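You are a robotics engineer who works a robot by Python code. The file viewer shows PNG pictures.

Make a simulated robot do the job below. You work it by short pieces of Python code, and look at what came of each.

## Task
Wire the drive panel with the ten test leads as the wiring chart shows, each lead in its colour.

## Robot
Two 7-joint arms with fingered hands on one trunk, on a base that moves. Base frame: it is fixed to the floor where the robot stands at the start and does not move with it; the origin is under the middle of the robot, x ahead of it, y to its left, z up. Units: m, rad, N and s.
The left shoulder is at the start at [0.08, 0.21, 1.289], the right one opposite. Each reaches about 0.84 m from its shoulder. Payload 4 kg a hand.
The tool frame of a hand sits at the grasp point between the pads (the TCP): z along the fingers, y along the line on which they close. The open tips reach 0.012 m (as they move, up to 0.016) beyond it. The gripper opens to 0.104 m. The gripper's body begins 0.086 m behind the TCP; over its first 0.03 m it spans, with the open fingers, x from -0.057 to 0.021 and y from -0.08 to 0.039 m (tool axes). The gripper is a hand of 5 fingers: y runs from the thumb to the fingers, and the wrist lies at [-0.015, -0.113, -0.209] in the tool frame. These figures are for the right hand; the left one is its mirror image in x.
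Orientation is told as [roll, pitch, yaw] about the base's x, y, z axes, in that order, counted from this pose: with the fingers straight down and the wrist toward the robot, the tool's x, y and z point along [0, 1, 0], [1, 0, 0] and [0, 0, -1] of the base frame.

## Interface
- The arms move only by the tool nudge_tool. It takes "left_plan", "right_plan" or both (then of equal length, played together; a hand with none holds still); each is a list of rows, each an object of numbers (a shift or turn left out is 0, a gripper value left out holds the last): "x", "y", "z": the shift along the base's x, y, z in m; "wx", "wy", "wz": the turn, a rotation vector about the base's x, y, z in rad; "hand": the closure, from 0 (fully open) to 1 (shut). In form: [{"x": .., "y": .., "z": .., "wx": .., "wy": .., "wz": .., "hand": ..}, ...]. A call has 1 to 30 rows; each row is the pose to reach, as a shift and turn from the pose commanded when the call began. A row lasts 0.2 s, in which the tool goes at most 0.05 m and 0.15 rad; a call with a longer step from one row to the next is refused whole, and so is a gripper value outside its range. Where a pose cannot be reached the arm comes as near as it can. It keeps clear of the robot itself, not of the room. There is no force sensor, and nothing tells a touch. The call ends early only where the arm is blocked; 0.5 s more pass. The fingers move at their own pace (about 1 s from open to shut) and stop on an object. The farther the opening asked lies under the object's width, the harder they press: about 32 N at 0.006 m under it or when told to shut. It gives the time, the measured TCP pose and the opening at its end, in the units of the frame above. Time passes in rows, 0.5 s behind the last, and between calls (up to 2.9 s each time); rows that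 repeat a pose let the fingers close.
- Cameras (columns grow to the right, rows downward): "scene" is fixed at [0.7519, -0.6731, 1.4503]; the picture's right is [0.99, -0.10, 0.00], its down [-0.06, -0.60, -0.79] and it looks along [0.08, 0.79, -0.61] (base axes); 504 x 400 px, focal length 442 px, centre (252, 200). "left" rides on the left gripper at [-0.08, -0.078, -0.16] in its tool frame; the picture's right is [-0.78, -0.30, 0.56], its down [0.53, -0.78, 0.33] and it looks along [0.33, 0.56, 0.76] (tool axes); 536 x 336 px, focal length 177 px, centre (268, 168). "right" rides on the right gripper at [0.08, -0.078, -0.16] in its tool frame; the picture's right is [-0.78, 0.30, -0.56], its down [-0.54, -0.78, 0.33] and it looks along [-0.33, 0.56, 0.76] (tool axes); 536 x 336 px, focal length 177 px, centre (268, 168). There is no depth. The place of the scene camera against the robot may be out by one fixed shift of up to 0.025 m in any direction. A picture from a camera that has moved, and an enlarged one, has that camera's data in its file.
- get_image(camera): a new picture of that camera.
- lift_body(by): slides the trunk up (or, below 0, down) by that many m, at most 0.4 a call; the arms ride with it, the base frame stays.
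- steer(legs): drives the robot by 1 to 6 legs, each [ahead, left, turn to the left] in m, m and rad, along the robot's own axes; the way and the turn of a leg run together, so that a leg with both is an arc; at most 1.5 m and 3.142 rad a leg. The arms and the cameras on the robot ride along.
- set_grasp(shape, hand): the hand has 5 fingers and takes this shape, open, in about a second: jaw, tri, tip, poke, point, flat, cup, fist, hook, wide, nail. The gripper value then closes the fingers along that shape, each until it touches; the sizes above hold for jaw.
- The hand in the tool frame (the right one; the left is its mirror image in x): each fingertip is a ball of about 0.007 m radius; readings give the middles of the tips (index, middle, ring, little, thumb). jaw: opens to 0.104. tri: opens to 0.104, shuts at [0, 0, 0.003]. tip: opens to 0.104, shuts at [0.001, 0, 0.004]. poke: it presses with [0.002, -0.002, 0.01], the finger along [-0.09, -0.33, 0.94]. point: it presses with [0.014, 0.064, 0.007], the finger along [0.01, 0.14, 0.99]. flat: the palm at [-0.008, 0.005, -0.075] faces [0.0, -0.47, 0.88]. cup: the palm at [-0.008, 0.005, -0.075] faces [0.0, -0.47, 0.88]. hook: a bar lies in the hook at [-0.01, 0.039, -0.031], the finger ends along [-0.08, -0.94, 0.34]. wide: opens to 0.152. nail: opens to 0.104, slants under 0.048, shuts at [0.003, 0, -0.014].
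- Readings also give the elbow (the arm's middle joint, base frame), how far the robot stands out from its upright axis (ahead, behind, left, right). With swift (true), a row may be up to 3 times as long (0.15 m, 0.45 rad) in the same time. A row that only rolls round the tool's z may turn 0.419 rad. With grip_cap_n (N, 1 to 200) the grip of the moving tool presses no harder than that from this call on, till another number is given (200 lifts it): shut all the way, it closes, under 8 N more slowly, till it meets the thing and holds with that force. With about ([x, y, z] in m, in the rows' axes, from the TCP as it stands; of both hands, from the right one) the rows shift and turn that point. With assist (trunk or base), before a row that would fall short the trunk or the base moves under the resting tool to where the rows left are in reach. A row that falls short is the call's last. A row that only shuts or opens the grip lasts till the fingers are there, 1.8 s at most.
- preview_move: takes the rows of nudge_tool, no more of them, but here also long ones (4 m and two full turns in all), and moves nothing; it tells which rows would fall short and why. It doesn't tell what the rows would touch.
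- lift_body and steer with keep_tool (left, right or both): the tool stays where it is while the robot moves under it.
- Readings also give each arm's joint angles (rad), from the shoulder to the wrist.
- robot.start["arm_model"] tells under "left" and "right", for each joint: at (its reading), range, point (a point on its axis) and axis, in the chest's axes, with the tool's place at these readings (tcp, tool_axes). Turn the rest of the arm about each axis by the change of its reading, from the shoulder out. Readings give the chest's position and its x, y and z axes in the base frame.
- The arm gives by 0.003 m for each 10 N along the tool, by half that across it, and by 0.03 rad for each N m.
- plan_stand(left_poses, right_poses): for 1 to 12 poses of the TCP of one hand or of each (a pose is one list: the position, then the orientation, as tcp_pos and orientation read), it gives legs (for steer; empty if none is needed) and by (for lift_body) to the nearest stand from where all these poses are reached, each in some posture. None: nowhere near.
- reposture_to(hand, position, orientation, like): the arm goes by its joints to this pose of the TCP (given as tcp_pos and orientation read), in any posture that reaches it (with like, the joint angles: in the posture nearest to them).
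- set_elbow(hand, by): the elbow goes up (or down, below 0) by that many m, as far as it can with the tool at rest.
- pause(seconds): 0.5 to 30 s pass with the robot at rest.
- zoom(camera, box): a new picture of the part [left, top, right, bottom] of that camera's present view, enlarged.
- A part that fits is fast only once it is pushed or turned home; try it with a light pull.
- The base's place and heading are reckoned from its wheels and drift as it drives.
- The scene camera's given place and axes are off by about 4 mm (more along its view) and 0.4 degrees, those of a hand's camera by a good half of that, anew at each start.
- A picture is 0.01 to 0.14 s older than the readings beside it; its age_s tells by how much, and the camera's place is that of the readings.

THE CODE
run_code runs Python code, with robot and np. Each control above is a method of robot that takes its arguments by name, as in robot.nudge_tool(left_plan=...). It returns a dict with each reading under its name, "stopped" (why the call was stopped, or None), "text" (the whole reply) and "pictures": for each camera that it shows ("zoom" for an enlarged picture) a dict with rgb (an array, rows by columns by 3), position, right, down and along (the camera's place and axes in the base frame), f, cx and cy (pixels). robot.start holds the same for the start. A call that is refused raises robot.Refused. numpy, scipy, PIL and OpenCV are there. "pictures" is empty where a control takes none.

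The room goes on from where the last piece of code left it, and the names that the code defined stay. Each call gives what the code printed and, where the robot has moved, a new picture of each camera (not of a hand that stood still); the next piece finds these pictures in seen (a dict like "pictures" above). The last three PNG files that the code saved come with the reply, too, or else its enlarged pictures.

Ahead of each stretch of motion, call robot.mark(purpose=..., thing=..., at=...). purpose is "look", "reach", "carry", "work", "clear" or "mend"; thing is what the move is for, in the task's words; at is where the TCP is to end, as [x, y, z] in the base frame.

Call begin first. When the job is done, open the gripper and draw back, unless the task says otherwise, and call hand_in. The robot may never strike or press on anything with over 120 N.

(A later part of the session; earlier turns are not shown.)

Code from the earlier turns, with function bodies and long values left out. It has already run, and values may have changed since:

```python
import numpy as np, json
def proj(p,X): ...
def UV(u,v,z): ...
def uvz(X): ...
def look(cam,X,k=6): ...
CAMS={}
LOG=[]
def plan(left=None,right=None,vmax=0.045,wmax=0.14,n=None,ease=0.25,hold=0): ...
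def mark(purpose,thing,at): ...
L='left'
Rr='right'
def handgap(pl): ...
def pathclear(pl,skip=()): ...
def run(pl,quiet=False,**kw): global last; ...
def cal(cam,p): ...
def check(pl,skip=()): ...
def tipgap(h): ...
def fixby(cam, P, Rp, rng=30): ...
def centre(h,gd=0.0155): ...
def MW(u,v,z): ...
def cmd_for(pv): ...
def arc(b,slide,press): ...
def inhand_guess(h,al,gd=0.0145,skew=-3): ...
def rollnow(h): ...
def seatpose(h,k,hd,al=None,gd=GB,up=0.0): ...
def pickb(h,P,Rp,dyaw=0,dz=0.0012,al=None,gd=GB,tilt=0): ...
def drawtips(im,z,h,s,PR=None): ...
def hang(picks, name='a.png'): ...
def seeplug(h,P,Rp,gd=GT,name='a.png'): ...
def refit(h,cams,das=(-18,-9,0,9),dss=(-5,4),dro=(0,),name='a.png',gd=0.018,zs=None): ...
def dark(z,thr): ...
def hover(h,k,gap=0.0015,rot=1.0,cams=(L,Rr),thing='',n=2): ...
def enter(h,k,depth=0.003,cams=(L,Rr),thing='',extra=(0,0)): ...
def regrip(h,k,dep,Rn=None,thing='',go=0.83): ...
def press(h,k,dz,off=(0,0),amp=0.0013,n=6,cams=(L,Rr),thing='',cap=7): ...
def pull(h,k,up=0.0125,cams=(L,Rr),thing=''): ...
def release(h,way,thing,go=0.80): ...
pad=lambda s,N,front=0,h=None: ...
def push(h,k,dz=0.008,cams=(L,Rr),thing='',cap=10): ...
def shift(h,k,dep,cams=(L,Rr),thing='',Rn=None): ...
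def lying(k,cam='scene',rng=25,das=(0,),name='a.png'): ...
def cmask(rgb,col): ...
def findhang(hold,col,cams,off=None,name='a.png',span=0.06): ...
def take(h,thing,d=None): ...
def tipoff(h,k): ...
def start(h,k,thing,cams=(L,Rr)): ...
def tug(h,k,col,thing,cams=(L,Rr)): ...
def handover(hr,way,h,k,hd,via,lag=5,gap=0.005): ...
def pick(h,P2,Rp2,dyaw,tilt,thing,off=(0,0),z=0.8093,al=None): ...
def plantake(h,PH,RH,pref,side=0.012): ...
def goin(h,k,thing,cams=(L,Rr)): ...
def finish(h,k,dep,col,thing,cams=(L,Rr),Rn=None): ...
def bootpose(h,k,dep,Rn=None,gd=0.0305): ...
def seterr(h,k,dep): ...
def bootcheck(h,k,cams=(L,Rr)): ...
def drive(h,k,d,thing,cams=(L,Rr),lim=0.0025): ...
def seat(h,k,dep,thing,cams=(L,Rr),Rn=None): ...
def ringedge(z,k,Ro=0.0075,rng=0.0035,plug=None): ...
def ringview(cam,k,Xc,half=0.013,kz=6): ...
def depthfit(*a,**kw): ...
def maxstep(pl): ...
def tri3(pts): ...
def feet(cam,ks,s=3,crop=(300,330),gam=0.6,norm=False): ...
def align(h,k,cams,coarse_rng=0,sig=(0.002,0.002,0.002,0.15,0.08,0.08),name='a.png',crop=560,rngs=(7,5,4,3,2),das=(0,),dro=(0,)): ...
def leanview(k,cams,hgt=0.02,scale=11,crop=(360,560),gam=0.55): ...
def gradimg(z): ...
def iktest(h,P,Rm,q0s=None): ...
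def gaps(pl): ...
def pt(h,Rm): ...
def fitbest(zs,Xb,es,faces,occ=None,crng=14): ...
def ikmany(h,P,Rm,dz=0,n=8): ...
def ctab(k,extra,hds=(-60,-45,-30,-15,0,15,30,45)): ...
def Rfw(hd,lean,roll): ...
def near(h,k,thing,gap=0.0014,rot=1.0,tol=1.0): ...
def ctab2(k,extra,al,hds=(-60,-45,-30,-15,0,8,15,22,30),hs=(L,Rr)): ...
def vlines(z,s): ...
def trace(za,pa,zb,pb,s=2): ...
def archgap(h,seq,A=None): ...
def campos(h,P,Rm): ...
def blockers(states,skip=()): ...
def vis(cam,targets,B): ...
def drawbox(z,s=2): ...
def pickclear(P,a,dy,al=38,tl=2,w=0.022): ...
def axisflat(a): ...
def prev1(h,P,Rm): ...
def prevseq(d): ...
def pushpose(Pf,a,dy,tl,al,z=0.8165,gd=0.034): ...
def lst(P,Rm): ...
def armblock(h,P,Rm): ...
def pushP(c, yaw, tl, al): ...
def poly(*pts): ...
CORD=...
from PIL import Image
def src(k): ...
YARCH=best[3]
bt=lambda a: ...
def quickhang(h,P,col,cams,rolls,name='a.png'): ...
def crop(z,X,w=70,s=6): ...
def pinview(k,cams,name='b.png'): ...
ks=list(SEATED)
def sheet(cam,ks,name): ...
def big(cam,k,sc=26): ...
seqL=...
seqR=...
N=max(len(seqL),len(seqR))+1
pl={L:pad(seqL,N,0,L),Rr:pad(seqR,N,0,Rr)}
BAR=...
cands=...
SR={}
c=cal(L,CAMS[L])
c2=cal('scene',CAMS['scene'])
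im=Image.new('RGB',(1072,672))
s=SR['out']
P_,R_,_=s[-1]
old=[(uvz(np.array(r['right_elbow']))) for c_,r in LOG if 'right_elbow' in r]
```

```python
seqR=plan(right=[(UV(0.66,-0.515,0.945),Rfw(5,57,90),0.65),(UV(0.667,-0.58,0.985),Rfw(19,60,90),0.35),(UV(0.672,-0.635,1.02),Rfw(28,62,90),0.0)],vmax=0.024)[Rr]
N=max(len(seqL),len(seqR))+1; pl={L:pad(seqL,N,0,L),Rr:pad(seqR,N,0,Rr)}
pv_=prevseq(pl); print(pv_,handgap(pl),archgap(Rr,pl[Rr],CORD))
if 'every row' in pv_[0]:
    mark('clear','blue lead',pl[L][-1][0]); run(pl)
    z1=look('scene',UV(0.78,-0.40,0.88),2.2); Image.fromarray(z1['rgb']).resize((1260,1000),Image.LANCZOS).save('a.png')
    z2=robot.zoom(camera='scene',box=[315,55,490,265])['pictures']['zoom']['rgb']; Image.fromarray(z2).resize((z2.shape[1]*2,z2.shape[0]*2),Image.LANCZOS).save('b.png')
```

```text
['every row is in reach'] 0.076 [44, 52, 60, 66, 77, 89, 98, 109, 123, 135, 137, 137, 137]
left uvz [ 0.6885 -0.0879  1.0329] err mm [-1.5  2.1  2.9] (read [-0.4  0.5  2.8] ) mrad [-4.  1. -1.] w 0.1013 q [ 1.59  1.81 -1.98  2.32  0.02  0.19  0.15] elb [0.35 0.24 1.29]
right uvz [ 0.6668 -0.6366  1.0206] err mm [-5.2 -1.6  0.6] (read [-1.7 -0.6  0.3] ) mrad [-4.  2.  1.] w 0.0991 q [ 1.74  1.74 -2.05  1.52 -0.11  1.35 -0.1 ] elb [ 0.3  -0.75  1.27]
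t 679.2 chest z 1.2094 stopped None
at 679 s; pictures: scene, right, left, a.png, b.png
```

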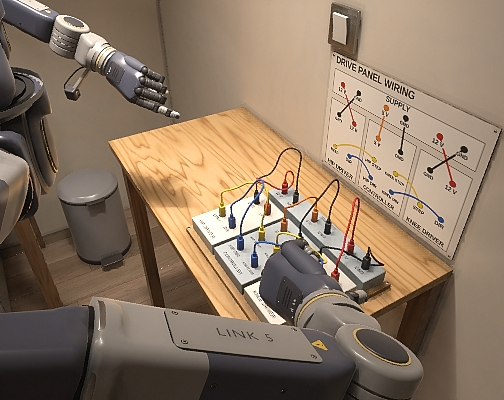

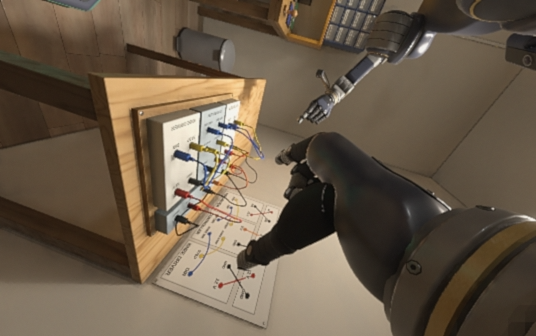

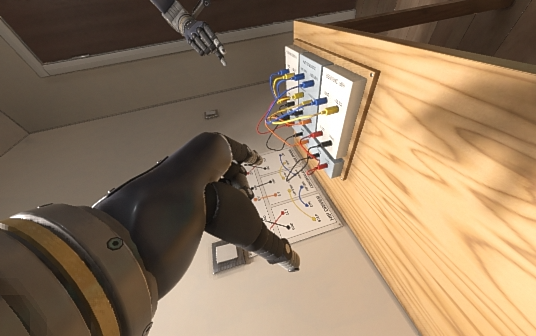

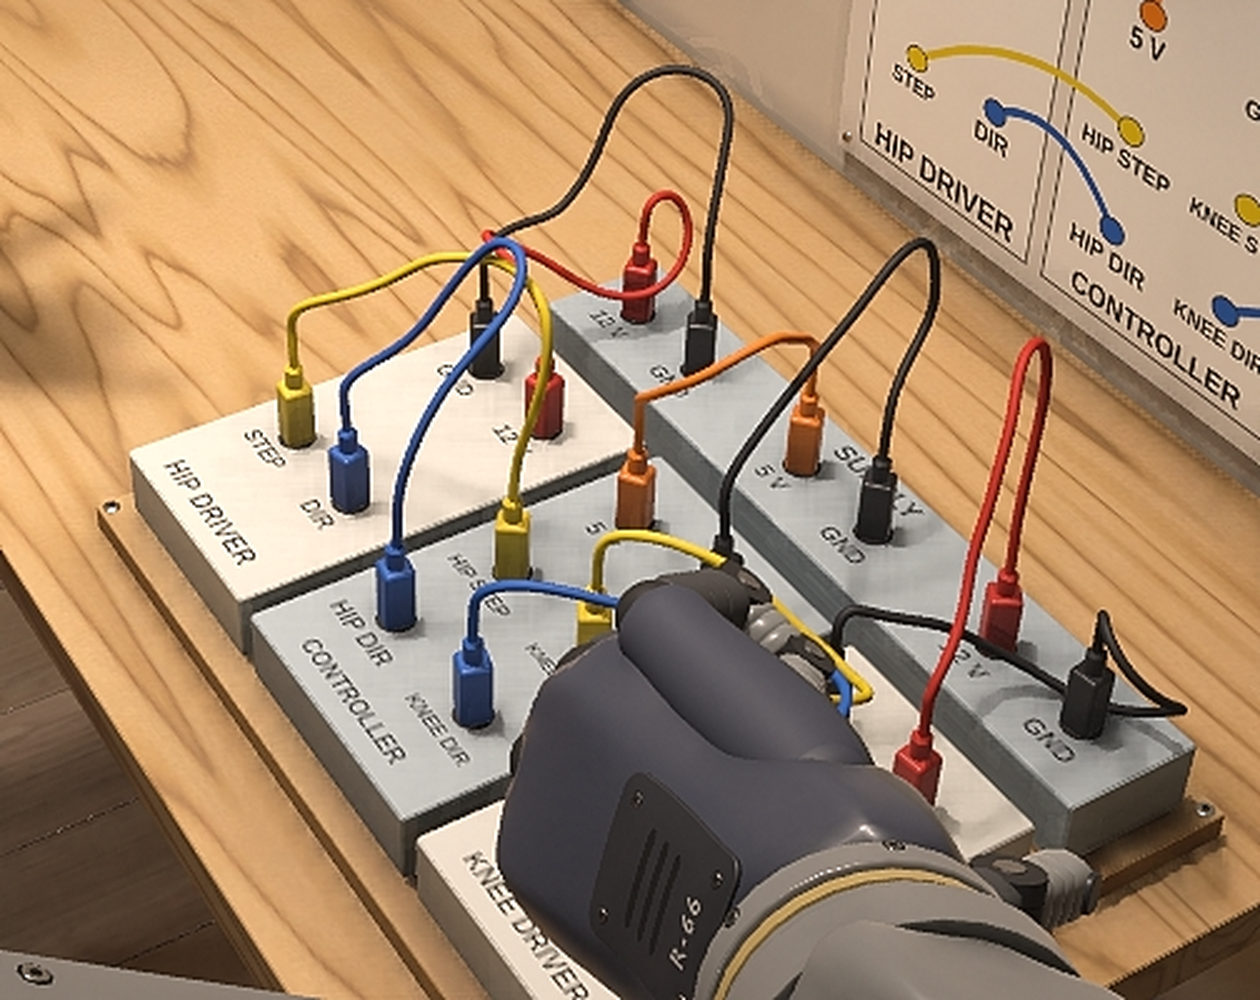

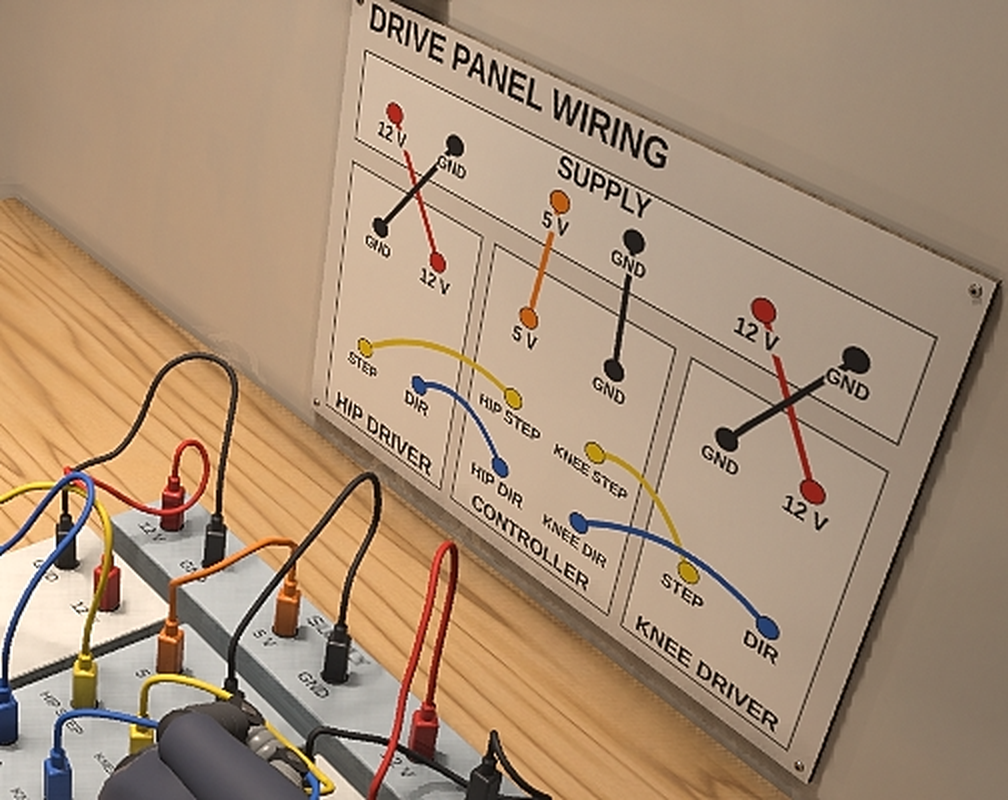

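```python
sheet(Rr,ks,'a.png'); sheet(L,ks,'b.png')
z=look(Rr,UV(0.78,-0.44,0.87),2.6); Image.fromarray(np.rot90((255*(z['rgb']/255.)**0.75).astype(np.uint8),1)).resize((756,1206),Image.LANCZOS).save('c.png')
```

```text
at 679 s; pictures: a.png, b.png, c.png
```

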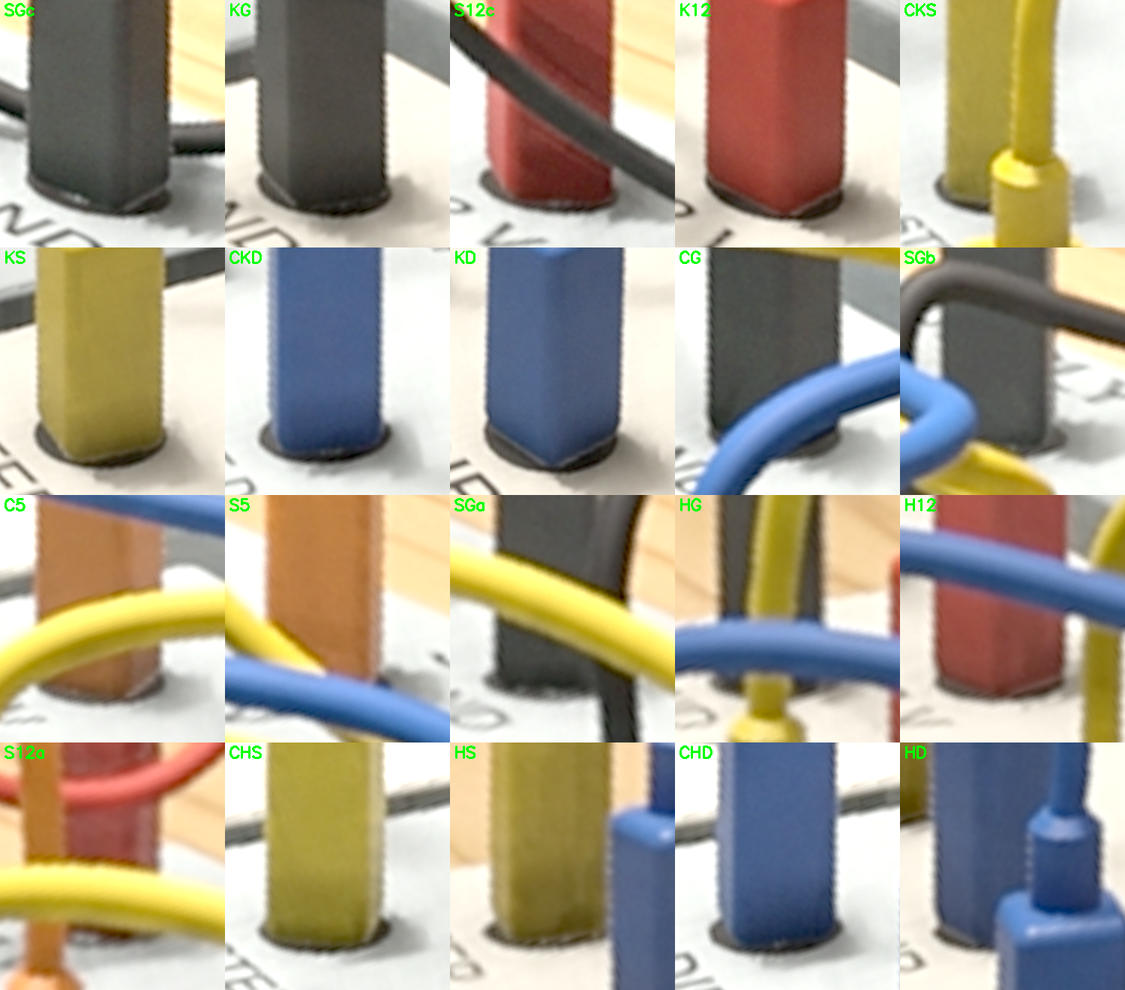

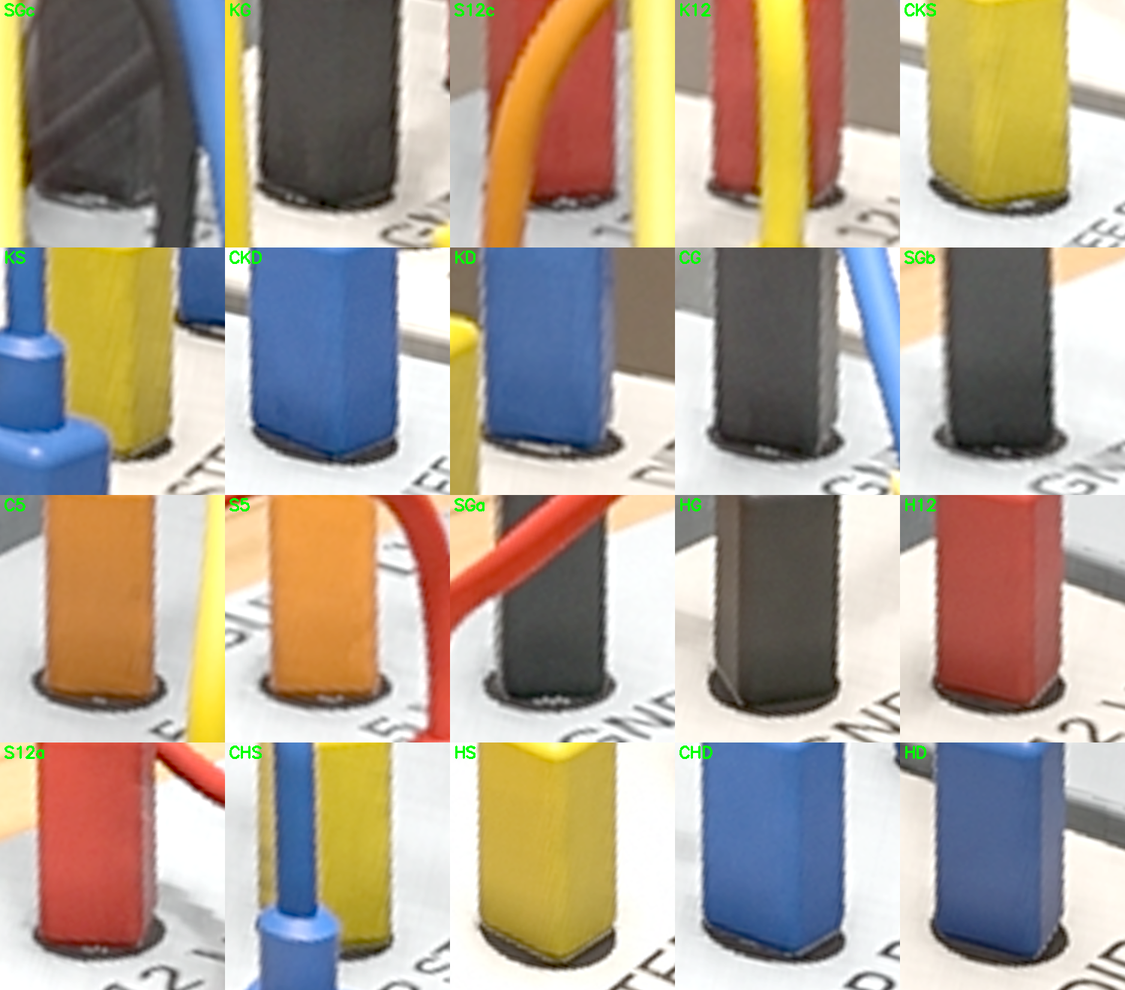

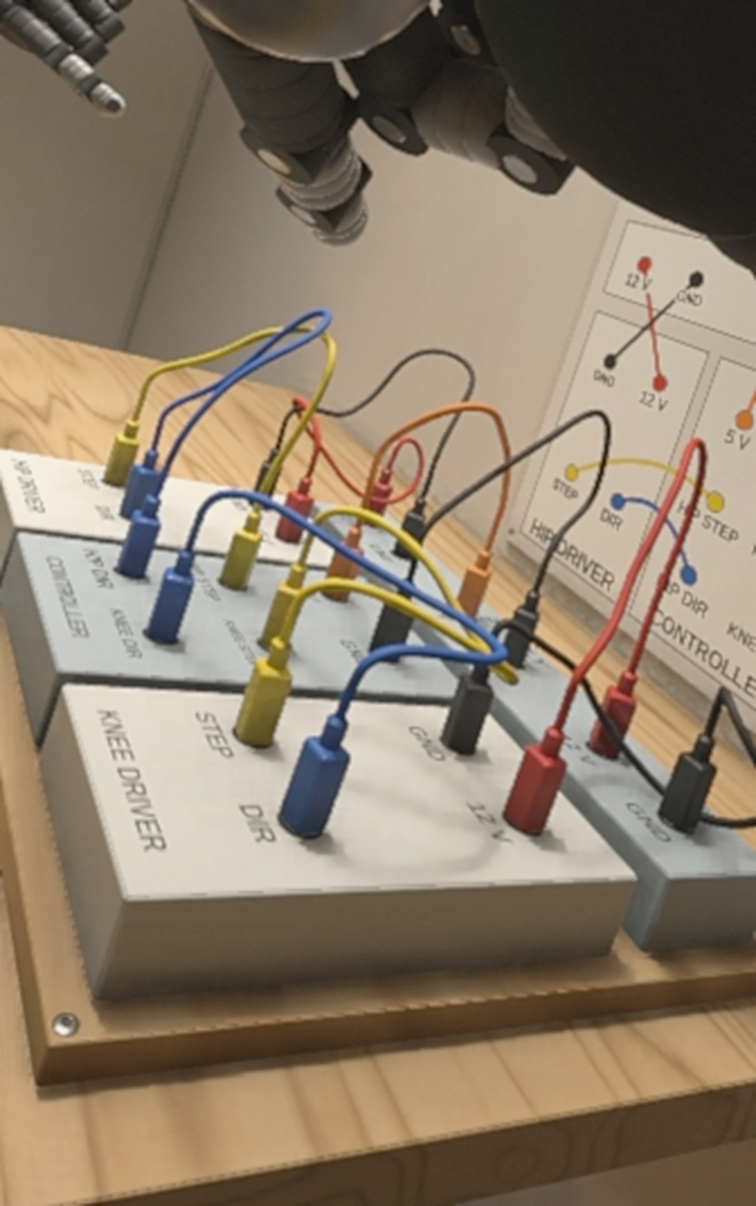

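Request:
hand_in()

```text
Handed in.
```

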